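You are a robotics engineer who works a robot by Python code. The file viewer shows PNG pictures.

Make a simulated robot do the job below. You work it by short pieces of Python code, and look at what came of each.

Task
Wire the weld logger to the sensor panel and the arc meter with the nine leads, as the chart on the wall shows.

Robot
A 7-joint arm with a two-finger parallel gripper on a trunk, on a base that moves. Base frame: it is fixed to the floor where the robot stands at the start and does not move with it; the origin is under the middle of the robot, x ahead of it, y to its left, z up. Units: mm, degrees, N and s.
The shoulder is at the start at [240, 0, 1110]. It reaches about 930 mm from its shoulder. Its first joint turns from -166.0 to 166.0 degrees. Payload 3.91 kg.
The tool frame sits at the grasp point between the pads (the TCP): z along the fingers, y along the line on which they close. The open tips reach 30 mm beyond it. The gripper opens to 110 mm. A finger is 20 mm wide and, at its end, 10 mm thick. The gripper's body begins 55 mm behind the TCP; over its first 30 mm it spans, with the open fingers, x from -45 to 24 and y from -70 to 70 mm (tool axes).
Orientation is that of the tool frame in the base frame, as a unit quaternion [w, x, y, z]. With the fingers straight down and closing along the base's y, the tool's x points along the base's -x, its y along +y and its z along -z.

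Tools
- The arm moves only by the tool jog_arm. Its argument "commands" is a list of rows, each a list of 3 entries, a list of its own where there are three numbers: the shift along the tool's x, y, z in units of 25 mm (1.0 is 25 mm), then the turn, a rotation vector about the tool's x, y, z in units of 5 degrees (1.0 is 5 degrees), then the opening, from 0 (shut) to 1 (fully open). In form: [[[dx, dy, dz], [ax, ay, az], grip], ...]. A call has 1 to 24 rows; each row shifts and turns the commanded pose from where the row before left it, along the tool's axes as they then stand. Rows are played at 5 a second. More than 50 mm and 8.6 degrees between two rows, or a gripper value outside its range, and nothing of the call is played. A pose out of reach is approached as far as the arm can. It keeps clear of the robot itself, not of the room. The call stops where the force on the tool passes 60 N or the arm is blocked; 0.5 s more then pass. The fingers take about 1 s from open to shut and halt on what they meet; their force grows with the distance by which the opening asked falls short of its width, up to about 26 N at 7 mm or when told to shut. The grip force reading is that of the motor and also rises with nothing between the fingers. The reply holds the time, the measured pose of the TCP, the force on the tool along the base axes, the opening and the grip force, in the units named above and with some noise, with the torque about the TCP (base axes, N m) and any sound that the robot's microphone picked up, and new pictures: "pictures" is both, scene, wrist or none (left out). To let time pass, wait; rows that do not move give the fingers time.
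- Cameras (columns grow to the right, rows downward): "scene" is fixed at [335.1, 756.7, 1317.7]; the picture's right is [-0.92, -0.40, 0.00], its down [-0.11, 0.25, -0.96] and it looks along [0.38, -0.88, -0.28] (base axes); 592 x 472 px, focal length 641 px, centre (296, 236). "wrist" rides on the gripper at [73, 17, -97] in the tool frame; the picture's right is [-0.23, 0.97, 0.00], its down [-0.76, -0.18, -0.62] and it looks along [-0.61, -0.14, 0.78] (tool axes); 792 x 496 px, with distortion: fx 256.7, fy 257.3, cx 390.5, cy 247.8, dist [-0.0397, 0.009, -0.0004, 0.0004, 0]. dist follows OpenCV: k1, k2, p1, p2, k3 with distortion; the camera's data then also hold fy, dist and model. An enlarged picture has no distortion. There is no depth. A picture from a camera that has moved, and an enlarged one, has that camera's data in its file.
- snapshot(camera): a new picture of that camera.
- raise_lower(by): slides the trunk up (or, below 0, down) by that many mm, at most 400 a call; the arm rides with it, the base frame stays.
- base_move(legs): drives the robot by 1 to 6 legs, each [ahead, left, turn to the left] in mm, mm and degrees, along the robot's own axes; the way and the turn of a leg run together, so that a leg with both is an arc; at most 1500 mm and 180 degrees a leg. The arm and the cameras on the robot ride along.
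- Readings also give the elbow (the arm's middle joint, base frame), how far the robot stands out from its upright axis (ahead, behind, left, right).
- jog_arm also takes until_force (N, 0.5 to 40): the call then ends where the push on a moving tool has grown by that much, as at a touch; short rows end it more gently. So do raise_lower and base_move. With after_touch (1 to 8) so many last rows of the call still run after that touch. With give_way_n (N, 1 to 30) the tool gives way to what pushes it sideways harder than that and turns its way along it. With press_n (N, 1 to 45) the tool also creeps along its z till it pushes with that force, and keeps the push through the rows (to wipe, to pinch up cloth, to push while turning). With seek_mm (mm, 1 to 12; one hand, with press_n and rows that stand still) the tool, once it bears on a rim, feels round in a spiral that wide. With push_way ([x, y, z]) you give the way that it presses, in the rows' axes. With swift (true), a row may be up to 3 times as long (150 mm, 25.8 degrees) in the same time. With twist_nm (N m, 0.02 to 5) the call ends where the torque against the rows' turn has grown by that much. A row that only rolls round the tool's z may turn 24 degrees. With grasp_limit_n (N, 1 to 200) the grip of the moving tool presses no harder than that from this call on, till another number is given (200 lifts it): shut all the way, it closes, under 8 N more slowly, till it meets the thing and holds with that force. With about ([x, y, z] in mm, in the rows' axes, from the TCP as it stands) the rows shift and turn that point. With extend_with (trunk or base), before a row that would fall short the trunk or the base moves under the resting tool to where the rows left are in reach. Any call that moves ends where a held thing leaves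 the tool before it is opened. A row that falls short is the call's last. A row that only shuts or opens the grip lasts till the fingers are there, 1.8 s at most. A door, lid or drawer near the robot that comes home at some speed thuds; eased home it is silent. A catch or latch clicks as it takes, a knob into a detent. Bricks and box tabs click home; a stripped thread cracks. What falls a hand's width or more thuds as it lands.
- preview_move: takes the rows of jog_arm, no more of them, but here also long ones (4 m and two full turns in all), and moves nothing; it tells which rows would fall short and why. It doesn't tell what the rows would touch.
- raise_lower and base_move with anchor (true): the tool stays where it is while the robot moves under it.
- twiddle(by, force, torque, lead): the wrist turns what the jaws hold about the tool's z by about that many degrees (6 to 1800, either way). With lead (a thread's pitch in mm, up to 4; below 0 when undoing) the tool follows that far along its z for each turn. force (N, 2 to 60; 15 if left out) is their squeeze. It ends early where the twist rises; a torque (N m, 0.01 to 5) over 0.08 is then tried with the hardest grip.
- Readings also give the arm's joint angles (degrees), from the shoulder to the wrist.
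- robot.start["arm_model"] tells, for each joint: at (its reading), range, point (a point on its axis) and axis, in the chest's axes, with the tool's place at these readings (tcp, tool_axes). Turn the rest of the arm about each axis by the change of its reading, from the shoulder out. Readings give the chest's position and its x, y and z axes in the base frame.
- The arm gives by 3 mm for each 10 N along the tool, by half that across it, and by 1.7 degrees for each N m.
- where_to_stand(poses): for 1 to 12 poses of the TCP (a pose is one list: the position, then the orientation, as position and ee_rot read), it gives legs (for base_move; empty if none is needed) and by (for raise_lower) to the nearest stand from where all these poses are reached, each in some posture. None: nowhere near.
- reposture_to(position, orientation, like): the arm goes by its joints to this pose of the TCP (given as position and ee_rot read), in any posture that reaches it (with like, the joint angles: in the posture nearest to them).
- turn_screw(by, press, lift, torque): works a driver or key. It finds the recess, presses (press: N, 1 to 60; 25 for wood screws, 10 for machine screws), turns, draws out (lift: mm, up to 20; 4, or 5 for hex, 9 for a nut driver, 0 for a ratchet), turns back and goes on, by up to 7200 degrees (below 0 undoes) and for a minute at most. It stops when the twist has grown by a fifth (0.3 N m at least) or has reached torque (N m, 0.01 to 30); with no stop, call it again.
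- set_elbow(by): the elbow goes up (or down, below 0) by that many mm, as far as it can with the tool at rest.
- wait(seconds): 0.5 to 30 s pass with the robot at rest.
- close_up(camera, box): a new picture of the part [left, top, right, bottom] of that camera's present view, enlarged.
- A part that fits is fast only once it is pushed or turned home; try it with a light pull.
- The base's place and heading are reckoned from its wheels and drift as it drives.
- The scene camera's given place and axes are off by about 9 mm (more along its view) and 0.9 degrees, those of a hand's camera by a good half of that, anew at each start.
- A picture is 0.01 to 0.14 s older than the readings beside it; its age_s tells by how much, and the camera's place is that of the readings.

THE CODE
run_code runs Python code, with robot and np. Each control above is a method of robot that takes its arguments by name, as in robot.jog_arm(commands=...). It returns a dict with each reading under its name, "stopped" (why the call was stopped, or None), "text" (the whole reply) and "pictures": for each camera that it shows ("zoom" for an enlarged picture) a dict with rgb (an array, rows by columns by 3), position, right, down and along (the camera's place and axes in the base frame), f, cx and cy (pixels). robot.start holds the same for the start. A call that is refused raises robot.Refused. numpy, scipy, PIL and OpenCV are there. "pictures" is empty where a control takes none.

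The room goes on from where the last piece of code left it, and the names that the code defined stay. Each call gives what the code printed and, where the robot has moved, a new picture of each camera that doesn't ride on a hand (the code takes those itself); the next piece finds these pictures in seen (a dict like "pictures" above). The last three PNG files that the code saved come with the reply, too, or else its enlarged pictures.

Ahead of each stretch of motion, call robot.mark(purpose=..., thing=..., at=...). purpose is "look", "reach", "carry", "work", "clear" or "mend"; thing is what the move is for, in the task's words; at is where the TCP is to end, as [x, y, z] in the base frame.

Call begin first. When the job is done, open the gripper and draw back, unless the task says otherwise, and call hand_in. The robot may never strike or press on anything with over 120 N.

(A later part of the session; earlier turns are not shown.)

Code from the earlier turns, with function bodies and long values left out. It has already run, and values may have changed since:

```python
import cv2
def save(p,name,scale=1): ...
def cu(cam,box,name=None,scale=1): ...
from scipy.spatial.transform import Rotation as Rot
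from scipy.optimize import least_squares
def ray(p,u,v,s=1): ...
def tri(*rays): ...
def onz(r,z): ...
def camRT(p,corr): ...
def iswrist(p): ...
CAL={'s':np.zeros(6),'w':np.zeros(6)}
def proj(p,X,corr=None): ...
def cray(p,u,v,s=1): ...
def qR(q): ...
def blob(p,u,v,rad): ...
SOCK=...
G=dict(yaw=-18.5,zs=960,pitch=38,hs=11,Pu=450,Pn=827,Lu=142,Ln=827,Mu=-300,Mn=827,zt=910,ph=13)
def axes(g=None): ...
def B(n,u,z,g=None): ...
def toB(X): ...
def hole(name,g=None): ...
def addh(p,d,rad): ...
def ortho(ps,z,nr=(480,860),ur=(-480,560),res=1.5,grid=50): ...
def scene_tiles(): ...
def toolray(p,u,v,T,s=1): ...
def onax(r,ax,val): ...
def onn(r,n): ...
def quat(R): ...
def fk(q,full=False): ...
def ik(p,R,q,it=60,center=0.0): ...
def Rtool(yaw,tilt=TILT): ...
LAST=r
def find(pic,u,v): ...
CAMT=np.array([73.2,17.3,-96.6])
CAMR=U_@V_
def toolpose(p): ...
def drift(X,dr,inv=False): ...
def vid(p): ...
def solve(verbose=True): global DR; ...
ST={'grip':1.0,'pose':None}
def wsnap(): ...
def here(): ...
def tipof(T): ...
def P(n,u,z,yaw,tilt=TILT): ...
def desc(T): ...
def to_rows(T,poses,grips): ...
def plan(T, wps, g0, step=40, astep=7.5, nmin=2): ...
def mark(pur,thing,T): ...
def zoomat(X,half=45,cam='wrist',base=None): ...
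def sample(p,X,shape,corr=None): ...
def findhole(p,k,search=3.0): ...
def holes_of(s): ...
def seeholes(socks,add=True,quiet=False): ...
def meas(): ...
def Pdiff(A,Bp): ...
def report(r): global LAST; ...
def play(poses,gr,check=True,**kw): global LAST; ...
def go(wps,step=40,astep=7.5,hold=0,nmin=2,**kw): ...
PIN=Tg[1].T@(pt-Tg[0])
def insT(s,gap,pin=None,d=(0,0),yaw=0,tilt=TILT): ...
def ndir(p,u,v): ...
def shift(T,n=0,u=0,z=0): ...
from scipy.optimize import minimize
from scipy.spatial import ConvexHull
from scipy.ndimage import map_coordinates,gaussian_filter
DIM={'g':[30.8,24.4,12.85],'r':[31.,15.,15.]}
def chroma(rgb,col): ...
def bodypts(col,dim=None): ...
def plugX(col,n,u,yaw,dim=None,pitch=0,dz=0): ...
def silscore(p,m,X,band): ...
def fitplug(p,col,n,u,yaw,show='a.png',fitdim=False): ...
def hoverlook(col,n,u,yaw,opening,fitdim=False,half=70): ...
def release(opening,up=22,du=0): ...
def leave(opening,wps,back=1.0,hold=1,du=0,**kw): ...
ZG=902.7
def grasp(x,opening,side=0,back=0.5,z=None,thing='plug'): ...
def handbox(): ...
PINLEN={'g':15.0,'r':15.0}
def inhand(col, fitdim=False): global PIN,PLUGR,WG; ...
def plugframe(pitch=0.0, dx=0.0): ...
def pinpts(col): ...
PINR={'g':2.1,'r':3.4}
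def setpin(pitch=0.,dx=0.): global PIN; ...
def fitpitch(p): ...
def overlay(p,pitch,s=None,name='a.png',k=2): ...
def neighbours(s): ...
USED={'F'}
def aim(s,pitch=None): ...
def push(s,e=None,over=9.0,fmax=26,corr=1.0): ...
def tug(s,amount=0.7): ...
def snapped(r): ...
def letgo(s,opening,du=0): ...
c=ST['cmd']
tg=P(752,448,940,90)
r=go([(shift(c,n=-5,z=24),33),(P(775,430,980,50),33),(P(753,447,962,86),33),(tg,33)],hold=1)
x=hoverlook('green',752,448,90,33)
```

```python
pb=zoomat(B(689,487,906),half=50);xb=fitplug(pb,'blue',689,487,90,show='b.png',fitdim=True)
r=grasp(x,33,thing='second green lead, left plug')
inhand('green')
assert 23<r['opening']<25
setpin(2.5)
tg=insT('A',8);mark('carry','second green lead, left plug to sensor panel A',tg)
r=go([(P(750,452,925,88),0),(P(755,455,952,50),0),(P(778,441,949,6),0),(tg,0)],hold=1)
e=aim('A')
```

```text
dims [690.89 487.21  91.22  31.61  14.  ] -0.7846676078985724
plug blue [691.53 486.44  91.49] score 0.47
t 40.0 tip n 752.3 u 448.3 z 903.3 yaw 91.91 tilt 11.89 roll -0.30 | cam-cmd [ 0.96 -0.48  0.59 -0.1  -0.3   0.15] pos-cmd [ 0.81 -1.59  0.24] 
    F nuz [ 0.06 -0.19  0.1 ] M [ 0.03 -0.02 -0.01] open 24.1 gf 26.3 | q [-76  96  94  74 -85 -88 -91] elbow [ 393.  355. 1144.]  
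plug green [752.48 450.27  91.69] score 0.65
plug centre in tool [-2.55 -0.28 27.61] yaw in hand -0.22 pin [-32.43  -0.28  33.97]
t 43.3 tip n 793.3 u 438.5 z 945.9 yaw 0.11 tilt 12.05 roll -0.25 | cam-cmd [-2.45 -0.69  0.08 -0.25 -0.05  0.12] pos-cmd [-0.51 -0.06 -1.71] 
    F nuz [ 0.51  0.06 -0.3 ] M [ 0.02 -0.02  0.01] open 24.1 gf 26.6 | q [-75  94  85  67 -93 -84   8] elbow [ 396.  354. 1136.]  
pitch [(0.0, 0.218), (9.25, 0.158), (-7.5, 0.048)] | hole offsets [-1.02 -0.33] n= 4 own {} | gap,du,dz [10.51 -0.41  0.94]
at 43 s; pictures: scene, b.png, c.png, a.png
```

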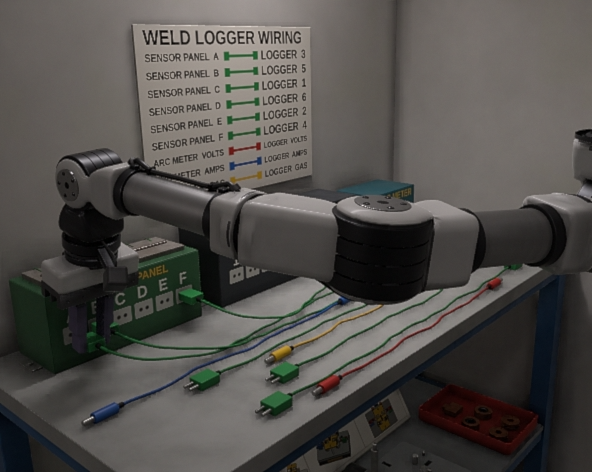

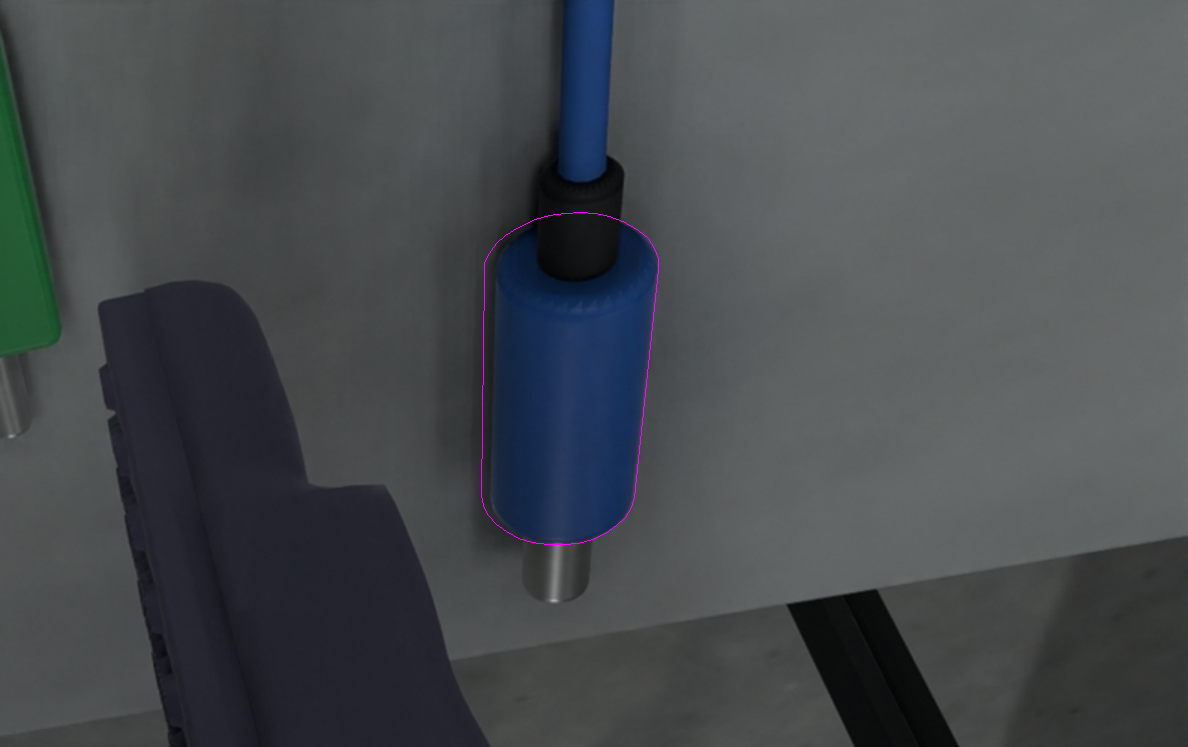

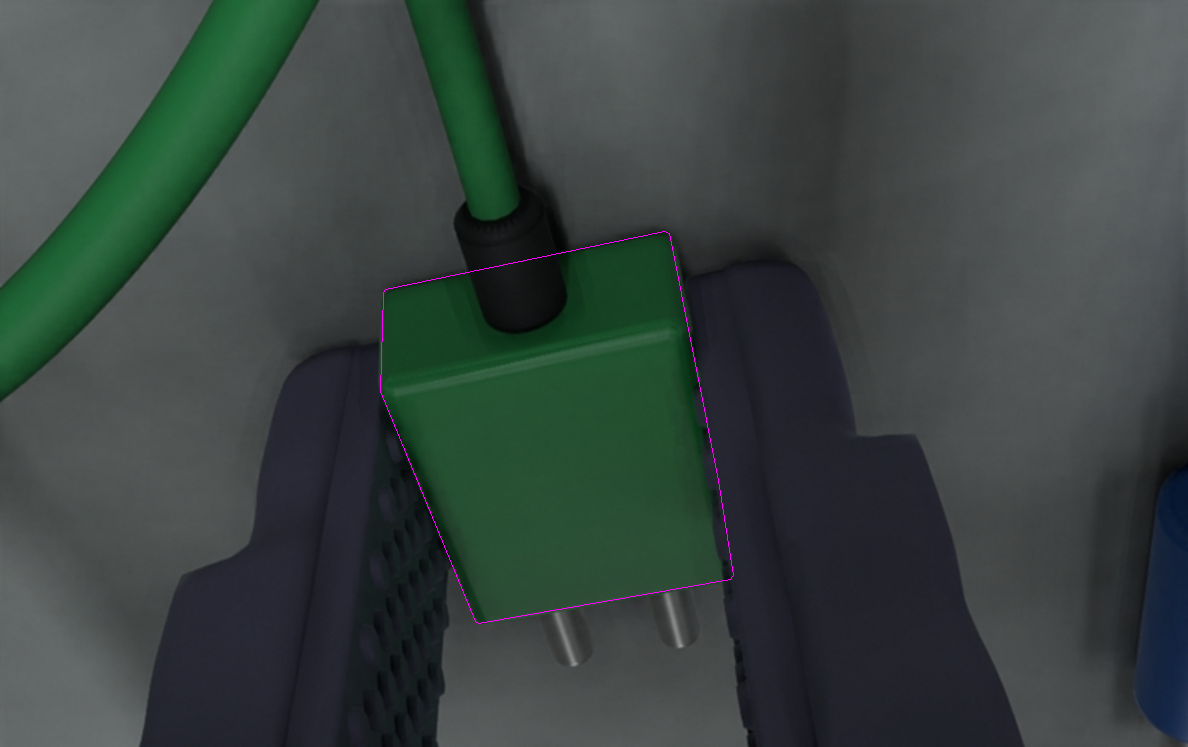

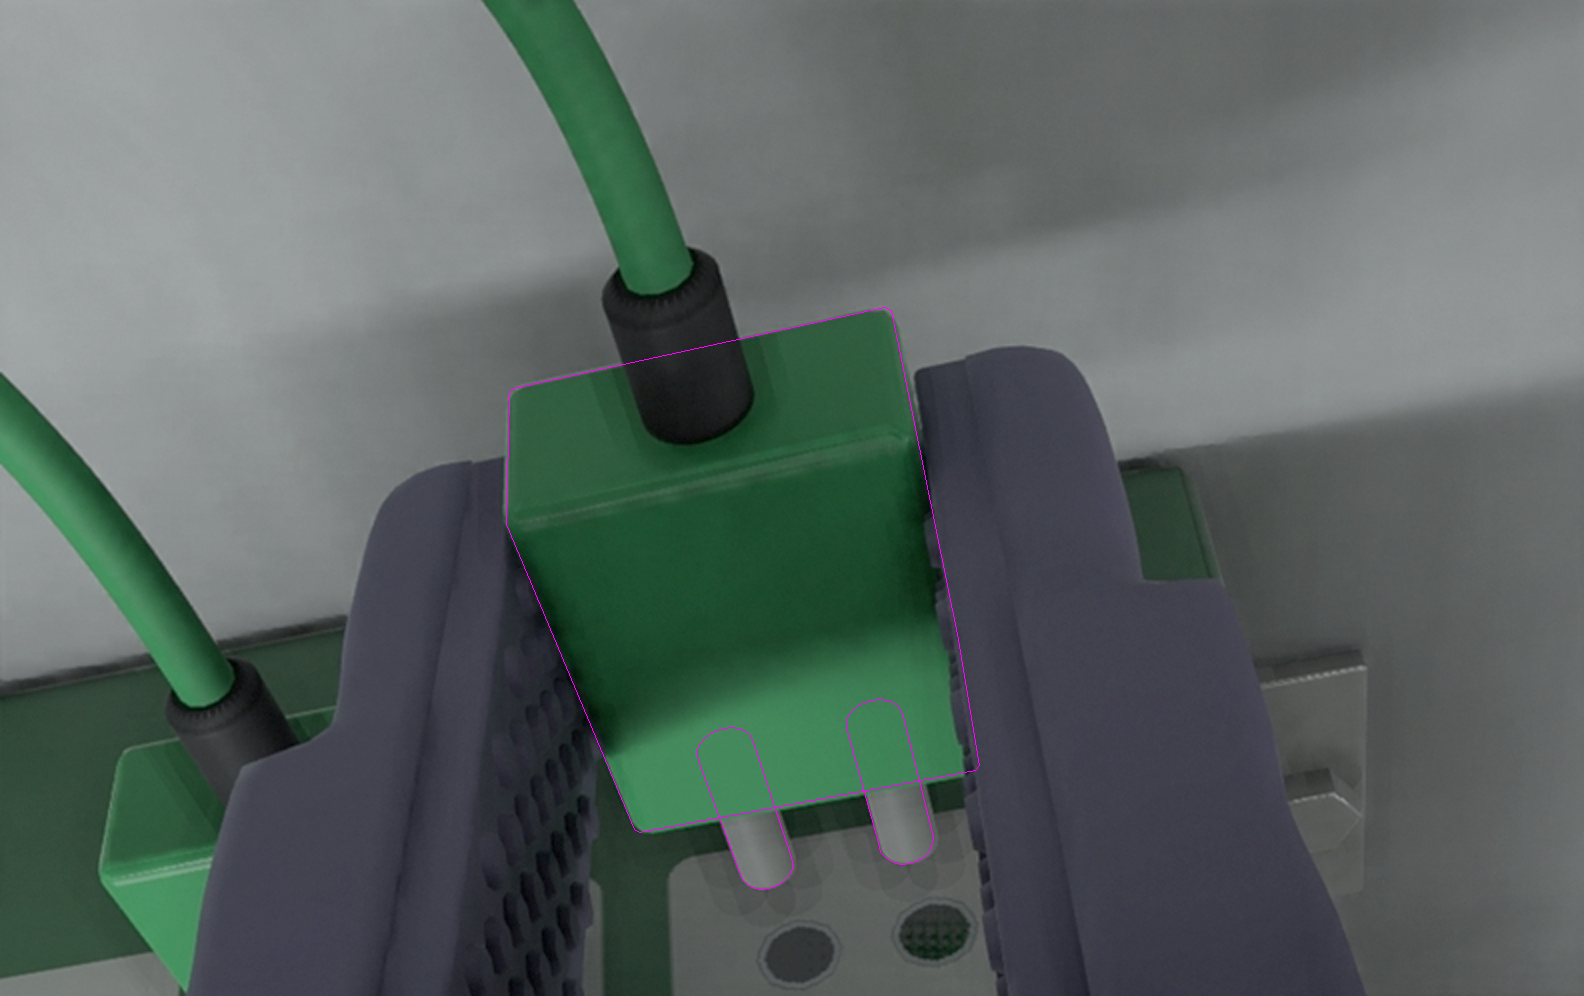

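```python
DIM['r']=[31.6,14.,14.]
def findhole2(p,k):
    # fit the dark disc by its rim, tolerant of shadows
    N,U=axes();c0=hole(k);rad=2.7 if k[-1] in 'lr' else HR;g=gaussian_filter(np.log(p['rgb'].astype(float).mean(2)+6),1)
    t=np.linspace(0,2*np.pi,48,endpoint=False);cir=np.outer(np.cos(t),U)+np.outer(np.sin(t),[0,0,1])
    def sc(x,w):
        c=c0+U*x[0]+[0,0,x[1]];a=proj(p,c+cir*(rad-w));b=proj(p,c+cir*(rad+w))
        if b.min()<1 or b[:,0].max()>g.shape[1]-1 or b[:,1].max()>g.shape[0]-1: return np.zeros(48)
        f=lambda q:map_coordinates(g,[q[:,1]-.5,q[:,0]-.5],order=1)
        return np.clip(f(b)-f(a),-.1,.6)
    best=max(((sc([a,b],.6).mean(),a,b) for a in np.arange(-3,3.1,.5) for b in np.arange(-3,3.1,.5)))
    s=minimize(lambda x:-(sc(x,.15).mean()+sc(x,.3).mean()),best[1:],method='Nelder-Mead',options=dict(initial_simplex=np.array(best[1:])+np.array([[0,0],[.3,0],[0,.3]]),xatol=.01,fatol=1e-5))
    v=sc(s.x,.45)
    if (v>.12).mean()<.85: return None
    return c0+U*s.x[0]+[0,0,s.x[1]]
HR=4.0
def locate(s,extra=()):
    w=wsnap();obs=[]
    for k in SOCK:
        if k in USED or abs(toB(hole(k)-hole(s))[1])>200: continue
        u,v=proj(w,hole(k))
        if not(20<u<770 and 5<v<330): continue
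        p=zoomat(hole(k),half=41,base=w)
        for h in holes_of(k):
            c=findhole2(p,h)
            if c is not None: obs.append((p,h,proj(p,c)))
    def f(x):
        return np.r_[np.ravel([(proj(p,hole(h),CAL['w']+x)-uv)/p['f']*170/.08 for p,h,uv in obs]),x/[.8,.8,.8,.08,.08,.08]]
    so=least_squares(f,np.zeros(6),loss='soft_l1',f_scale=2);x=so.x
    R0,o0=camRT(w,CAL['w']);R1,o1=camRT(w,CAL['w']+x);T=toolpose(w);D=R1@R0.T
    ST['lobs']=obs
    return (o1+D@(T[0]-o0),D@T[1]),[h for p,h,uv in obs],float(np.sqrt(np.mean(so.fun[:-6]**2))*.08) if obs else 0
def aim(s,pitch=None,dx=0):
    p=handbox();fp=fitpitch(p);th=min([f for f in fp if f[1]>.6*fp[0][1]],key=lambda f:abs(f[0]-.7))[0] if pitch is None else pitch;setpin(th,dx)
    T,hs,rms=locate(s);overlay(p,th)
    e=toB(hole(s))-toB(T[0]+T[1]@PIN);ST['err']=e;ST['loc']=T
    print('pitch',fp,'->',th,'| holes',hs,'rms %.2f'%rms,'loc-cam',Pdiff(T,here()),'loc-cmd',Pdiff(T,ST['cmd']),'\n gap,du,dz',e)
    return e
e=aim('A')
```

```text
pitch [(0.0, 0.22), (9.25, 0.16), (-7.5, 0.046)] -> 0.0 | holes ['Al', 'Ar', 'Cl', 'Cr', 'Dl', 'Dr', 'El', 'Er'] rms 0.01 loc-cam [ 1.21  0.05 -0.47  0.06 -0.01  0.01] loc-cmd [-1.23 -0.63 -0.39 -0.19 -0.06  0.13] 
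 gap,du,dz [9.29 0.55 1.74]
at 43 s; pictures: a.png
```

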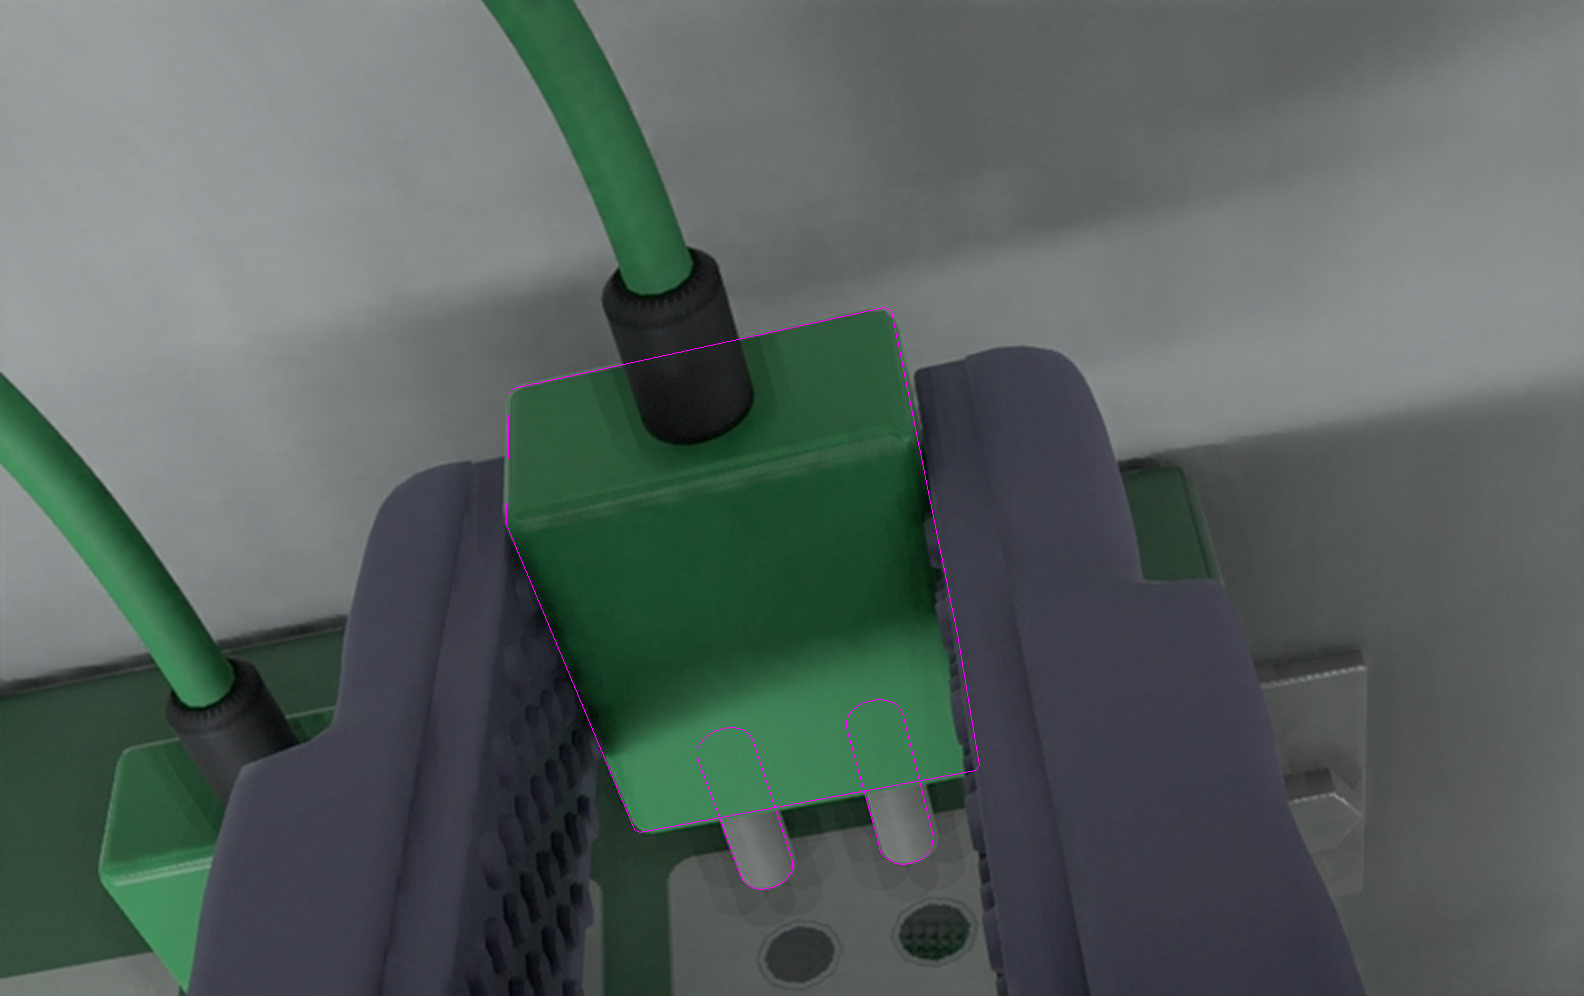

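```python
def push(s,over=9.0,fmax=26,adj=(0,0)):
    e=ST['err'];c=ST['cmd'];lead=-Pdiff(ST['loc'],c)[:3];k='g' if ST['col']=='green' else 'r'
    home=e[0]+PINLEN[k]-lead[0]*.7;tot=home+over;du,dz=e[1]-.5*lead[1]+adj[0],e[2]-.5*lead[2]+adj[1]
    mark('work','press '+ST['thing']+' home in '+s,shift(c,n=home))
    xs=np.r_[2.5,np.linspace(2.5,tot,int(np.ceil((tot-2.5)/4.2))+1)[1:]]
    poses=[shift(c,n=x,u=du,z=dz) for x in xs];ST['home']=shift(c,n=home,u=du,z=dz)
    r=play(poses+[poses[-1]],[0]*(len(poses)+1),until_force=fmax)
    T=meas();print('pin depth',round(toB(T[0]+T[1]@PIN)[0]-toB(hole(s))[0],1))
    return r
r=push('A')
if snapped(r): r=tug('A',0.3)
p=handbox();save(p,'a.png')
w=wsnap();save(w,'b.png',2)
```

```text
t 45.5 tip n 819.0 u 439.0 z 947.2 yaw 0.07 tilt 10.70 roll -0.43 | cam-cmd [-9.17 -0.36 -0.08 -0.43  1.3   0.07] pos-cmd [-8.05 -0.3  -1.81] 
    F nuz [-21.81  -4.75  -2.7 ] M [-0.11  0.48 -0.12] open 24.1 gf 26.1 | q [-69  94  86  58 -94 -85  11] elbow [ 434.  338. 1138.]  ['heard: snap']
pin depth 15.8
t 46.4 tip n 819.6 u 438.8 z 946.0 yaw 0.19 tilt 11.68 roll -0.18 | cam-cmd [ 0.58 -0.65 -1.32 -0.18  0.32  0.19] pos-cmd [ 1.31 -0.35 -2.18] 
    F nuz [-0.54  0.35 -5.5 ] M [ 0.    0.19 -0.03] open 24.1 gf 26.0 | q [-70  94  85  60 -93 -84  10] elbow [ 425.  341. 1136.]  ['mean force: [-1.08, 1.01, -4.68]']
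moved back -0.3
at 46 s; pictures: scene, a.png, b.png
```

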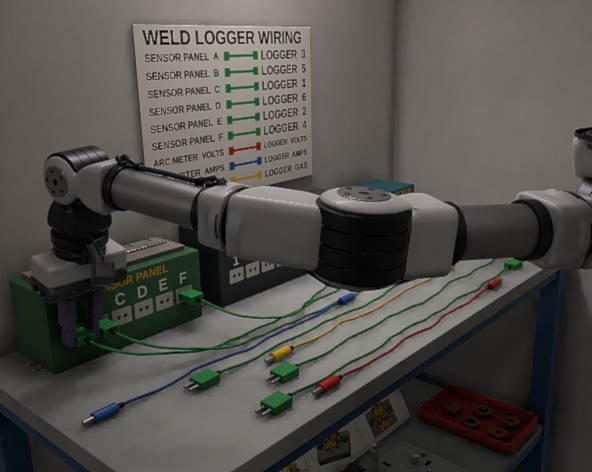

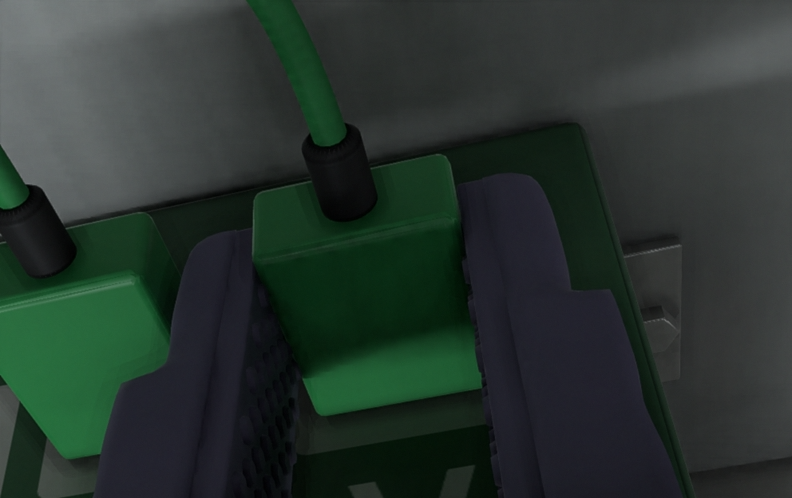

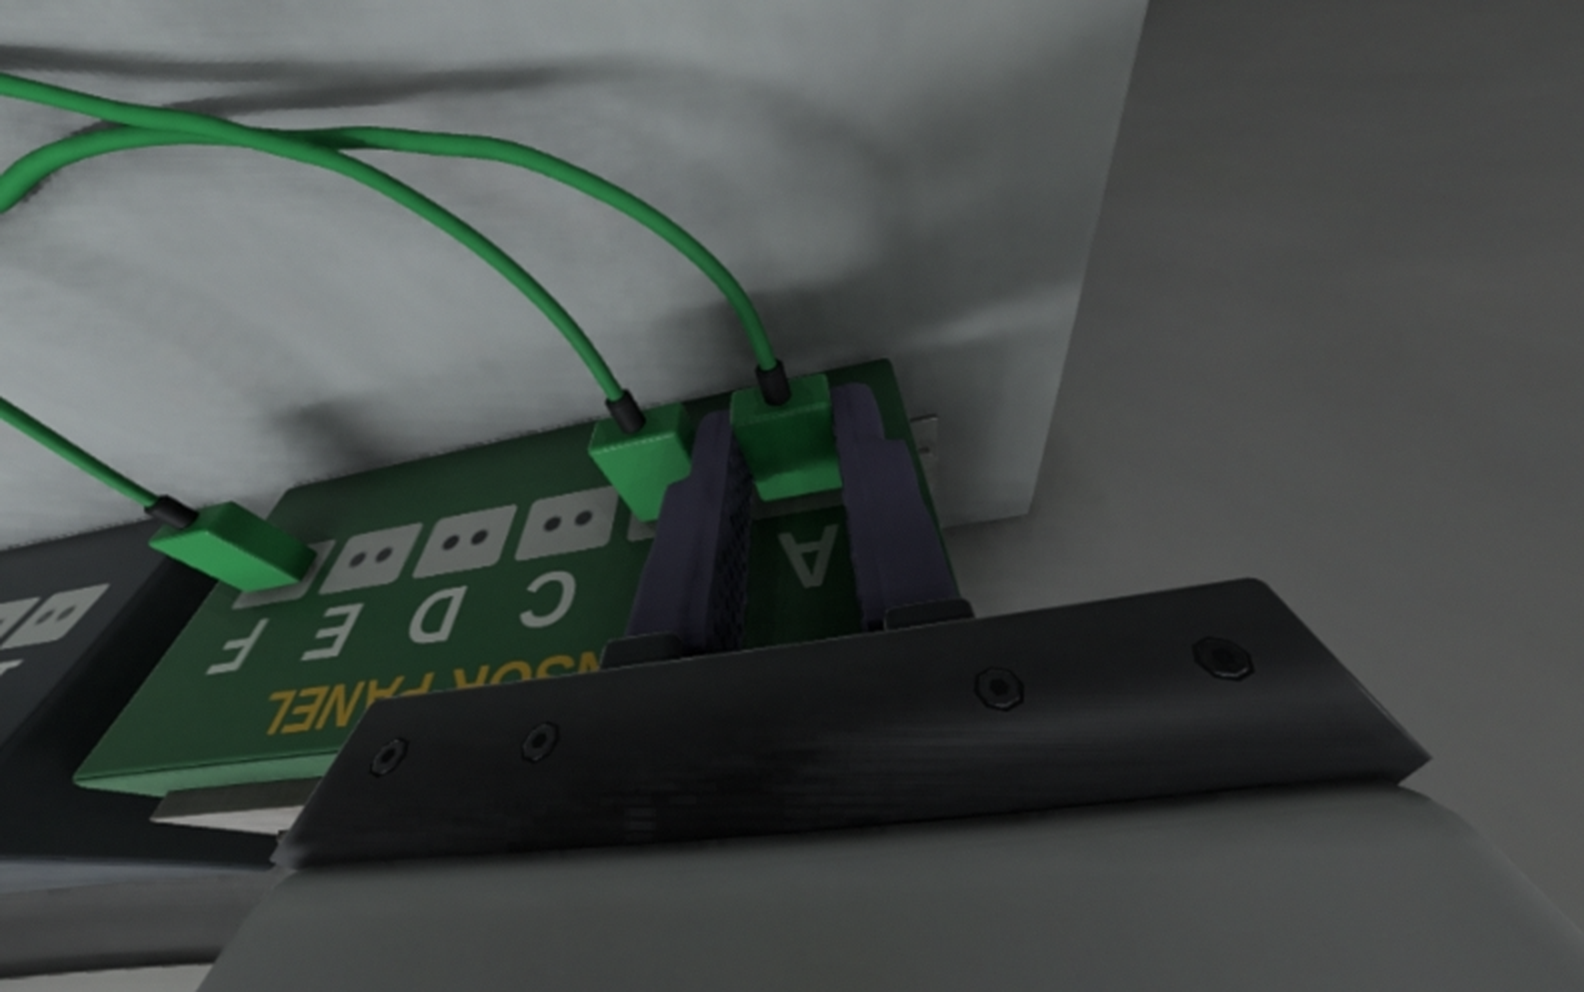

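```python
c=ST['cmd'];t=shift(c,n=-1.8,z=-1)
mark('work','light pull on the plug in sensor panel A',t)
r=play([t,t],[0,0])
assert toB(np.array(r['contact_force']))[0]>1.5
r=letgo('A',30,du=1.0)
c=ST['cmd'];tg=P(690,22,945,-90)
mark('reach','blue lead, right plug',tg)
r=go([(shift(c,n=-4,z=26),30),(P(770,330,1005,-25),24),(P(700,70,1000,-80),22),(tg,22)],hold=1)
x=hoverlook('blue',690,21,-90,21,half=90,fitdim=True)
w=wsnap();save(w,'b.png',2)
```

```text
t 46.9 tip n 819.0 u 438.4 z 945.4 yaw 0.26 tilt 12.17 roll -0.06 | cam-cmd [ 1.77 -1.02 -0.92 -0.06 -0.17  0.26] pos-cmd [ 2.39 -0.25 -1.13] 
    F nuz [ 4.69  2.38 -4.5 ] M [0.02 0.02 0.06] open 24.1 gf 26.2 | q [-71  94  85  61 -93 -84  10] elbow [ 425.  344. 1139.]  
t 48.0 tip n 817.7 u 438.8 z 947.8 yaw 0.13 tilt 12.15 roll -0.08 | cam-cmd [-0.47 -1.61  1.45 -0.08 -0.15  0.13] pos-cmd [ 1.55 -0.77  0.17] 
    F nuz [-0.09  0.28  0.4 ] M [-0.03 -0.01  0.02] open 30.0 gf 0.0 | q [-71  94  85  61 -93 -84  10] elbow [ 425.  344. 1139.]  
t 51.7 tip n 688.2 u 20.1 z 946.2 yaw -89.80 tilt 12.23 roll 0.27 | cam-cmd [-1.81 -1.91  1.19 -0.23 -0.27  0.2 ] pos-cmd [ 0.22 -1.46  0.39] 
    F nuz [ 0.82 -0.57  0.6 ] M [-0.01 -0.03 -0.01] open 22.7 gf 0.1 | q [ -67   90   81  119 -102  -88   37] elbow [ 447.  335. 1124.]  
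dims [689.49  18.85 -90.    31.89  13.95] -0.7093904139275188
plug blue [689.49  18.86 -89.97] score 0.71
at 52 s; pictures: scene, a.png, b.png
```

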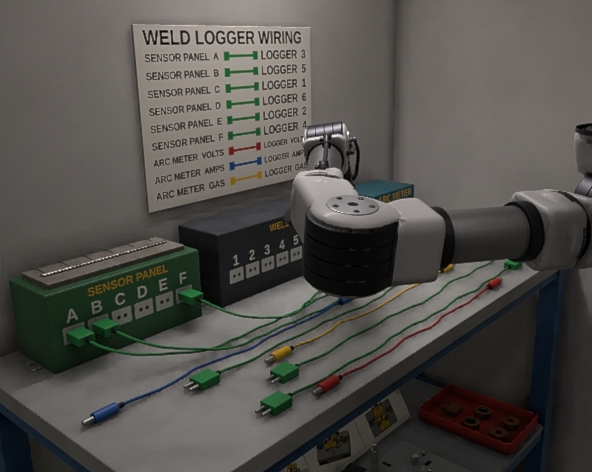

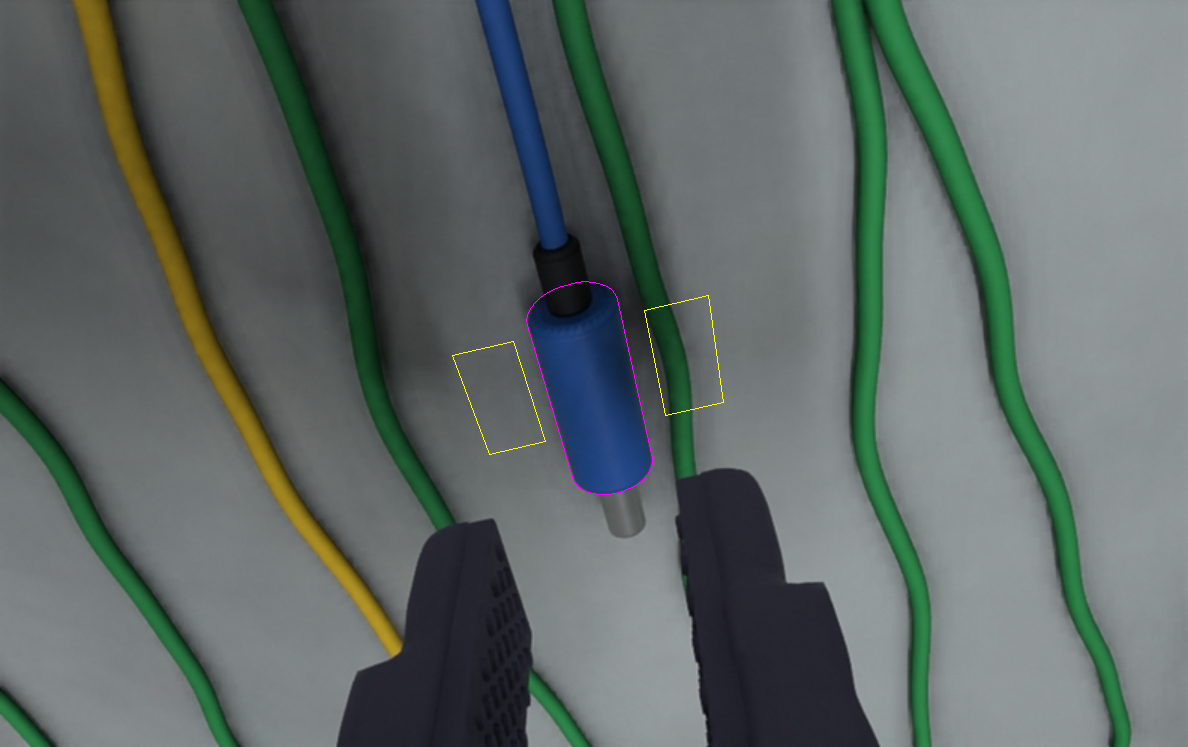

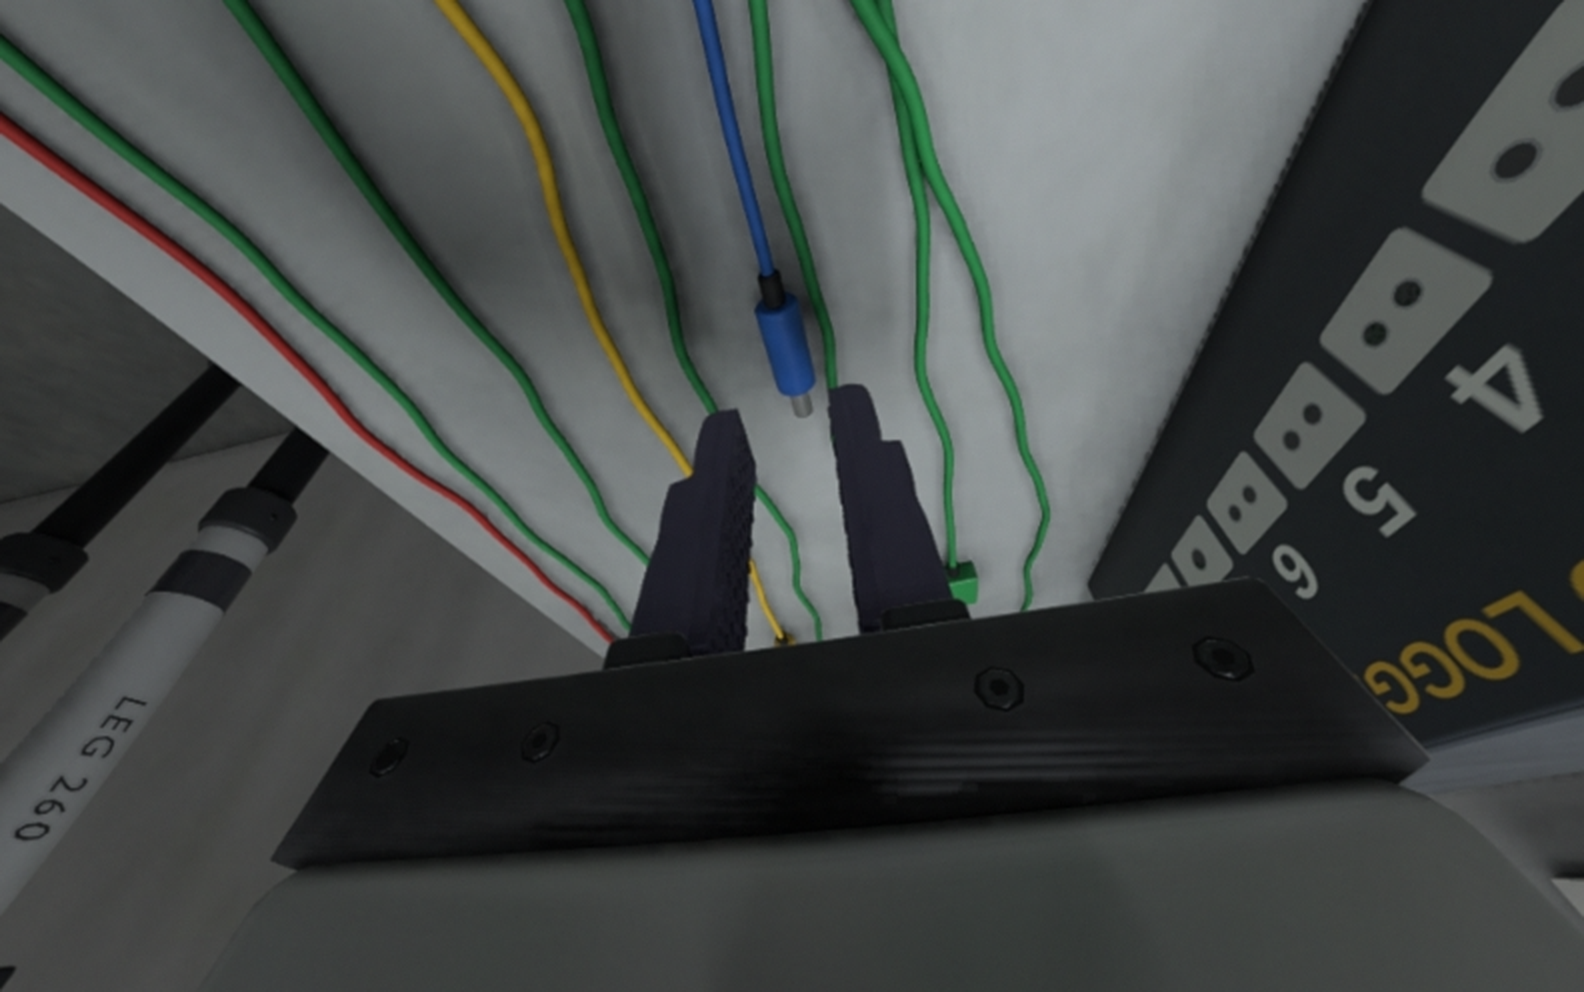

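```python
DIM['r']=[31.8,14.,14.]
p=zoomat(B(690,20,906),half=90)
save(np.hstack([ortho([p],G['zt']+2,(630,760),(-30,70),res=6,grid=10),ortho([p],G['zt']+7,(630,760),(-30,70),res=6,grid=10)]),'a.png')
T,hs,rms=locate('4');print(hs,rms,Pdiff(T,here()),Pdiff(T,ST['cmd']))
```

```text
['4l', '4r', '5l', '5r', '6l', '6r', 'LV'] 0.043859015789283404 [ 1.69  0.04  0.14 -0.06 -0.02  0.06] [-0.12 -1.86  1.33 -0.29 -0.3   0.26]
at 52 s; pictures: a.png
```

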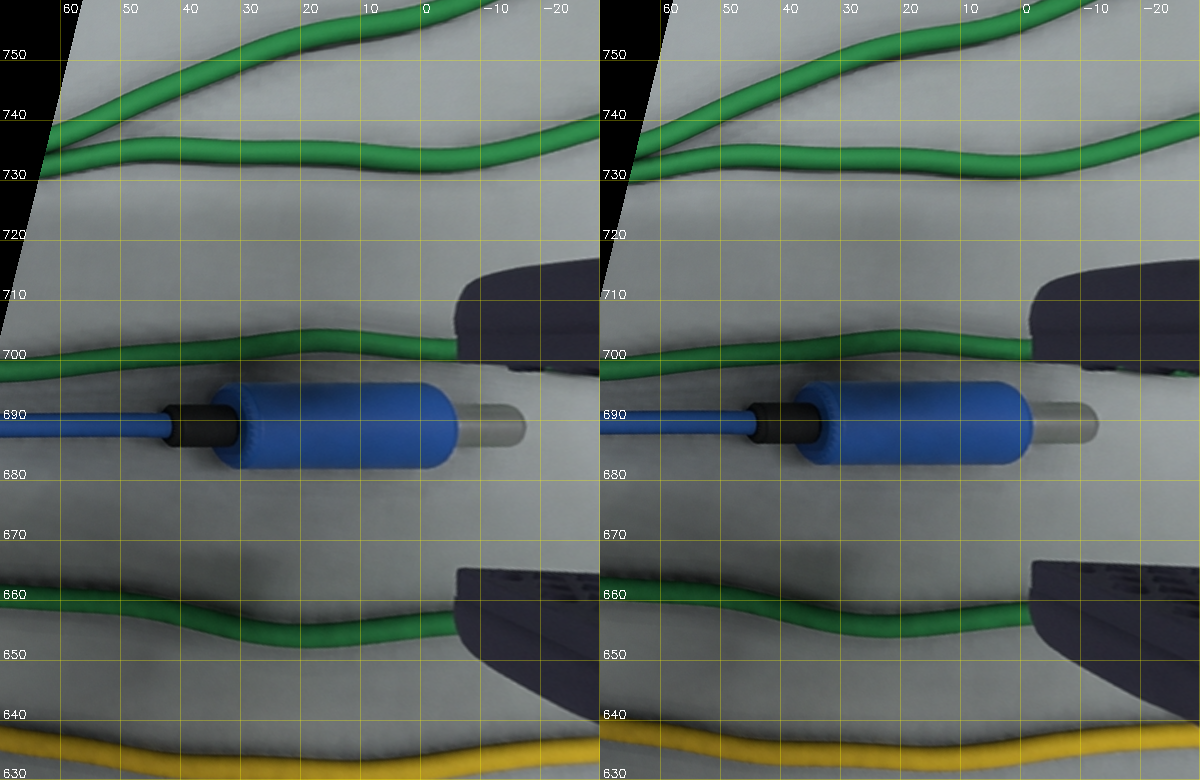

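```python
PINLEN['r']=14.;PINR['r']=3.5
ST['thing']='blue lead, right plug'
n,u=680.7,19.6
tg=P(n,u,ZG,-90);mark('reach',ST['thing'],tg)
poses=[P(686,21,939,-90),P(682,20,927,-90),P(n,u,915,-90),P(n,u,908.5,-90),P(n,u,906.3,-90),P(n,u,906.3,-90)]
r=play(poses,[34/110,40.5/110,40.5/110,40.5/110,40.5/110,17.5/110])
p=handbox();save(p,'a.png',1.5)
```

```text
t 53.7 tip n 680.9 u 18.1 z 905.8 yaw -89.91 tilt 12.27 roll 0.19 | cam-cmd [ 0.22 -1.51 -0.52 -0.27 -0.19  0.09] pos-cmd [ 0.97 -1.87  0.19] 
    F nuz [ 0.41  0.66 -0.9 ] M [-0.   -0.03  0.01] open 17.5 gf 0.1 | q [-68  87  85 122 -97 -86  36] elbow [ 439.  335. 1103.]
at 54 s; pictures: scene, a.png
```

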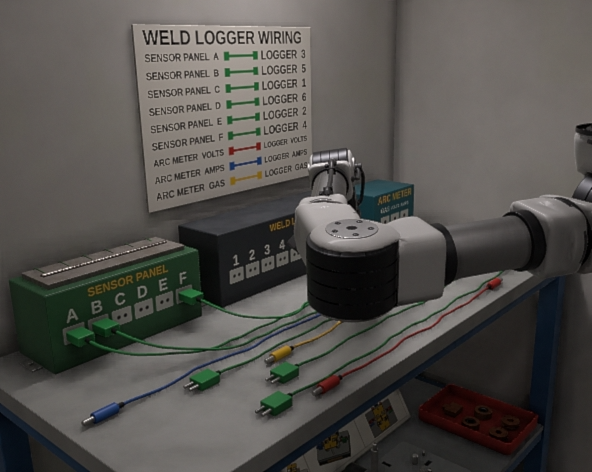

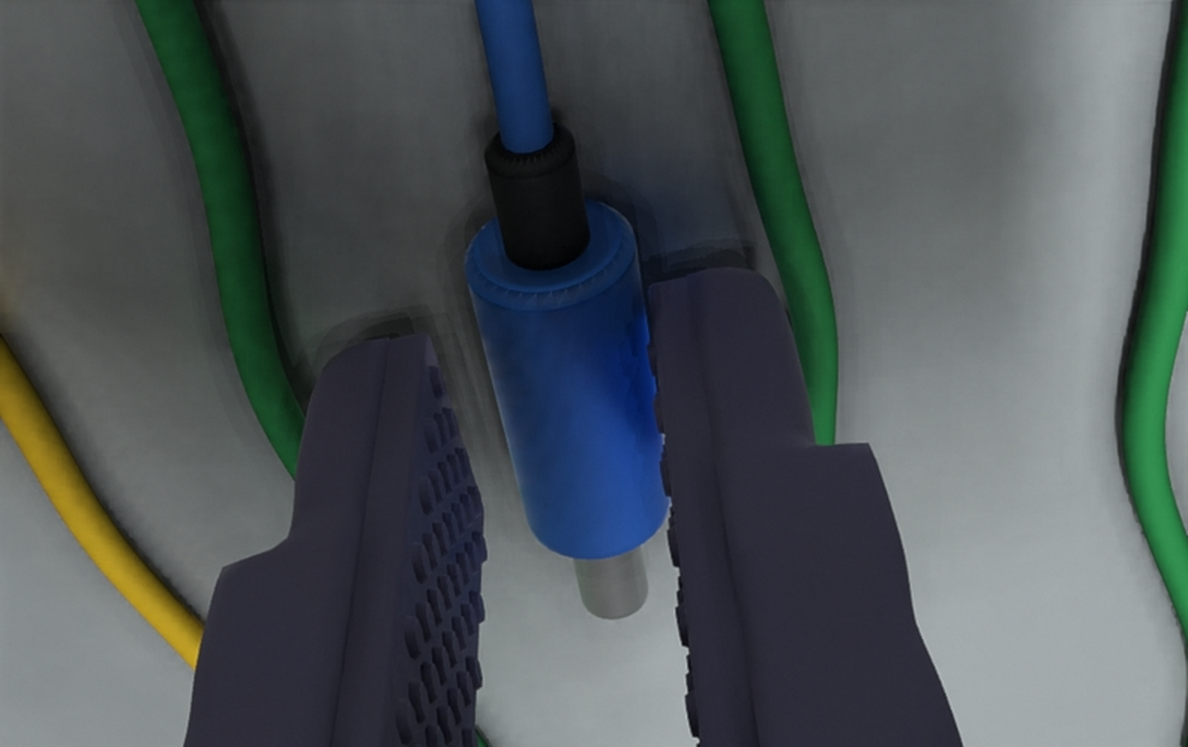

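```python
tg=P(680.9,20.3,902.6,-90);mark('reach',ST['thing'],tg)
r=play([tg,tg],[17.5/110,0])
inhand('blue');setpin(0);overlay(WG,0,name='b.png')
```

```text
t 54.6 tip n 680.7 u 19.3 z 904.4 yaw -89.84 tilt 12.32 roll 0.22 | cam-cmd [-0.24 -1.01  1.77 -0.32 -0.22  0.16] pos-cmd [ 2.2  -1.47  0.49] 
    F nuz [ 1.14 -0.26  0.4 ] M [0. 0. 0.] open 12.1 gf 26.1 | q [-68  87  85 122 -97 -86  36] elbow [ 439.  336. 1098.]  
plug blue [678.87  19.1  -97.19] score 0.24
plug centre in tool [-0.69 -1.79 27.73] yaw in hand -7.35 pin [-29.93  -1.79  33.95]
at 55 s; pictures: scene, c.png, b.png
```

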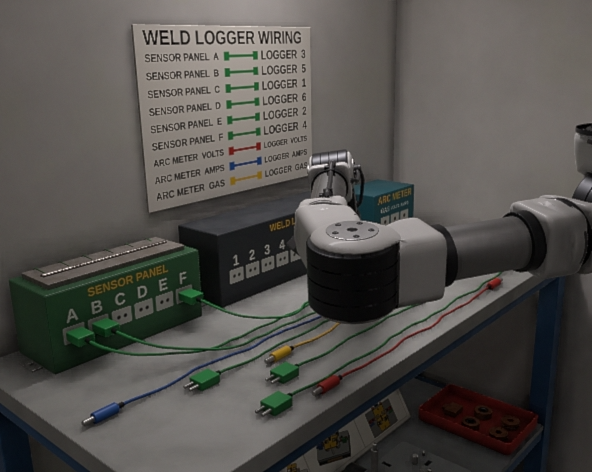

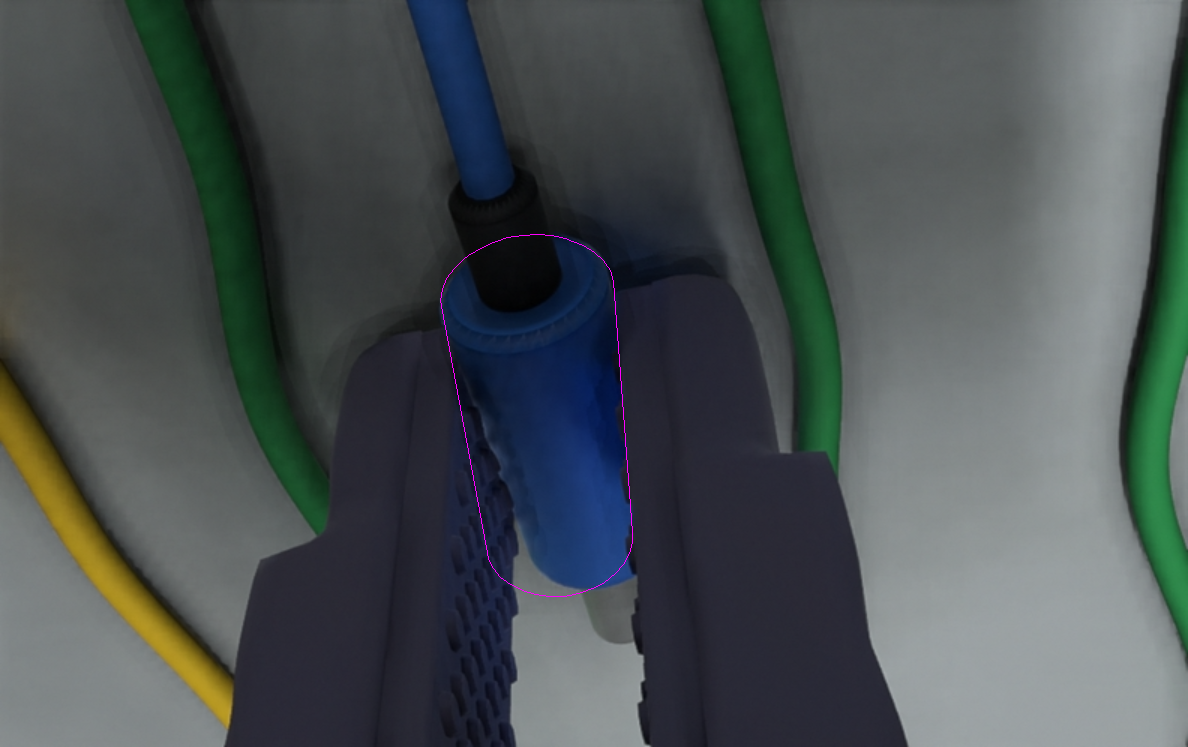

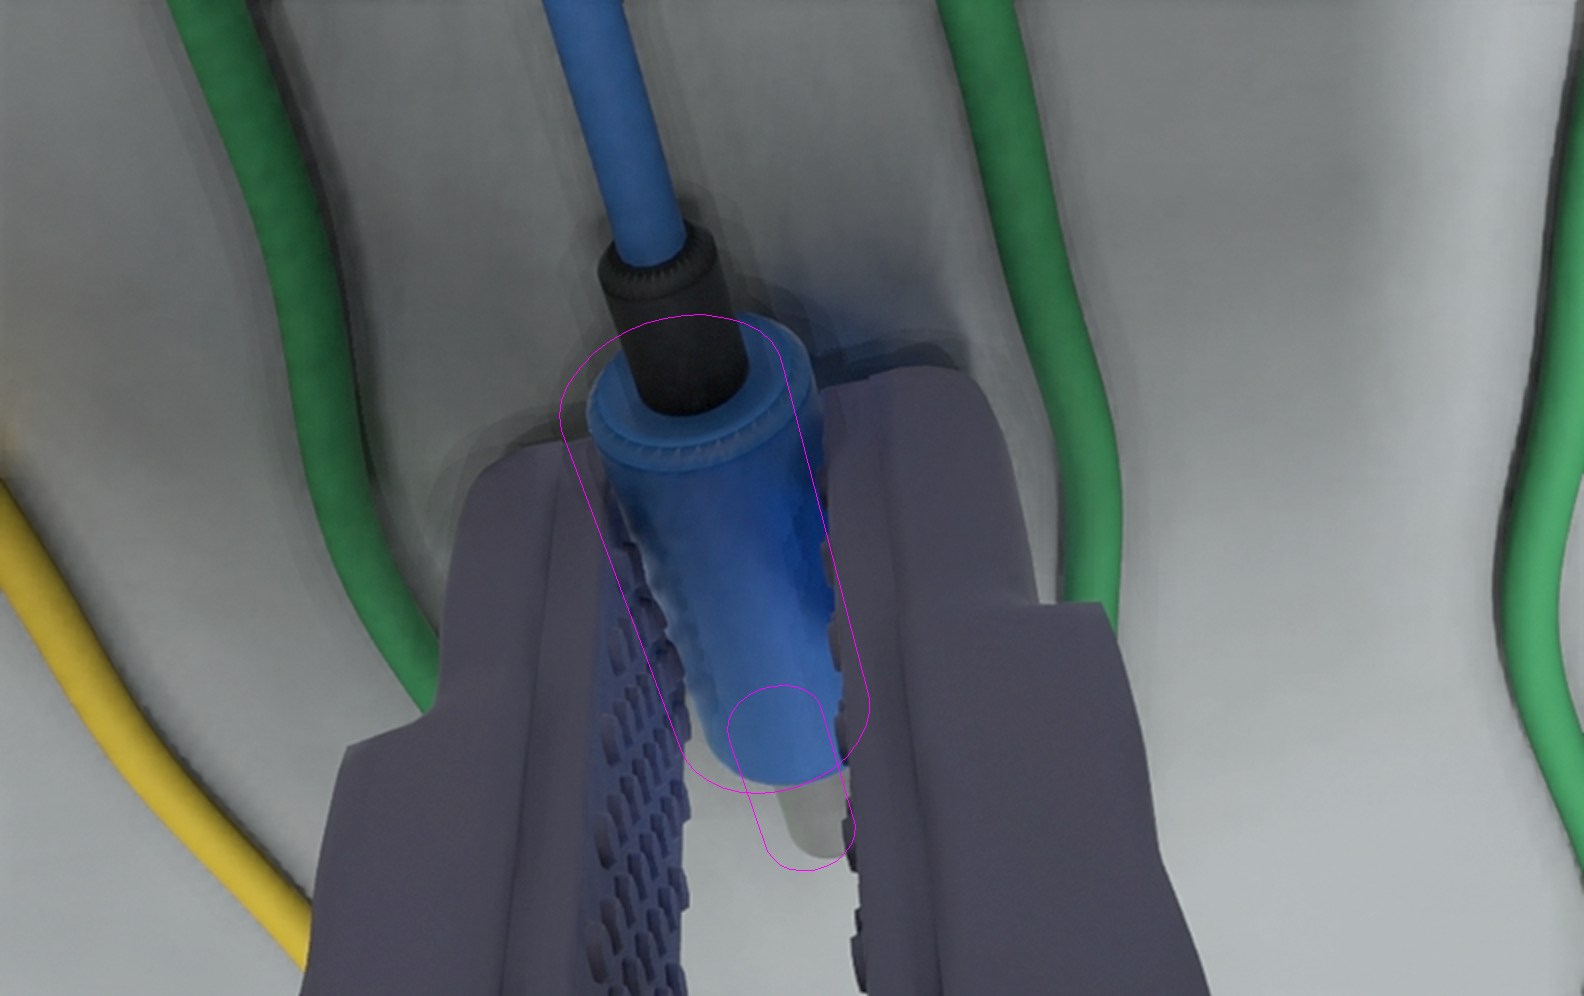

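```python
def chroma(rgb,col):
    a=rgb.astype(float)+6;R,Gr,Bl=a[...,0],a[...,1],a[...,2];s=R+Gr+Bl
    v={'green':(Gr-np.maximum(R,Bl))/s/.16,'blue':np.minimum((Bl-R)/s/.26,(Gr-R*.97)/s/.05),'red':(R-np.maximum(Gr,Bl))/s/.25,'yellow':(np.minimum(R,Gr*1.2)-Bl)/s/.25}[col]
    return np.clip((v-.25)/.6,0,1)
def repose(p,T):
    q=dict(p);q['position']=T[0]+T[1]@CAMT;q['right'],q['down'],q['along']=(T[1]@CAMR).T;return q
def best(usecmd=True):
    Ts=[here(),(np.array(LAST['position']),qR(LAST['ee_rot']))]+([ST['cmd']] if usecmd else [])
    return np.mean([t[0] for t in Ts],0),Rot.from_matrix(np.array([t[1] for t in Ts[:2]])).mean().as_matrix()
def inhand(col,show='c.png'):
    global WG
    T=best(abs(LAST['contact_force'][2])<2);WG=repose(handbox(),T);t=toB(tipof(T));yv=T[1][:,1];yaw=np.degrees(np.arctan2(yv[1],yv[0]))-90-G['yaw']
    m=gaussian_filter(chroma(WG['rgb'],col),1);a=np.radians(yaw)
    def X(x): return plugX(col,t[0]+x[0]*np.cos(a)-x[1]*np.sin(a),t[1]+x[0]*np.sin(a)+x[1]*np.cos(a),yaw)
    def cost(x,band):
        c,R=X(x);return -silscore(WG,m,c+bodypts(col)@R.T,band*8)[0]+(.15*x[1]**2 if band>1 else .02*x[1]**2)
    x=np.zeros(2)
    for band,st in((4,2),(1.5,.7),(.5,.3)):
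        s=minimize(cost,x,args=(band,),method='Nelder-Mead',options=dict(initial_simplex=np.vstack([x,x+np.diag([st,st/3])]),xatol=.02,fatol=1e-4));x=s.x
    c,R=X(x);ST['plugc']=T[1].T@(c-T[0]);ST['col']=col;setpin(0)
    print('in hand',x,'score %.2f'%-s.fun,'centre',ST['plugc'],'pin',PIN)
    if show: overlay(WG,0,name=show,k=1.5)
inhand('blue')
```

```text
in hand [-0.93  0.35] score 0.26 centre [ 0.19  0.37 26.52] pin [-29.05   0.37  32.74]
at 55 s; pictures: c.png
```

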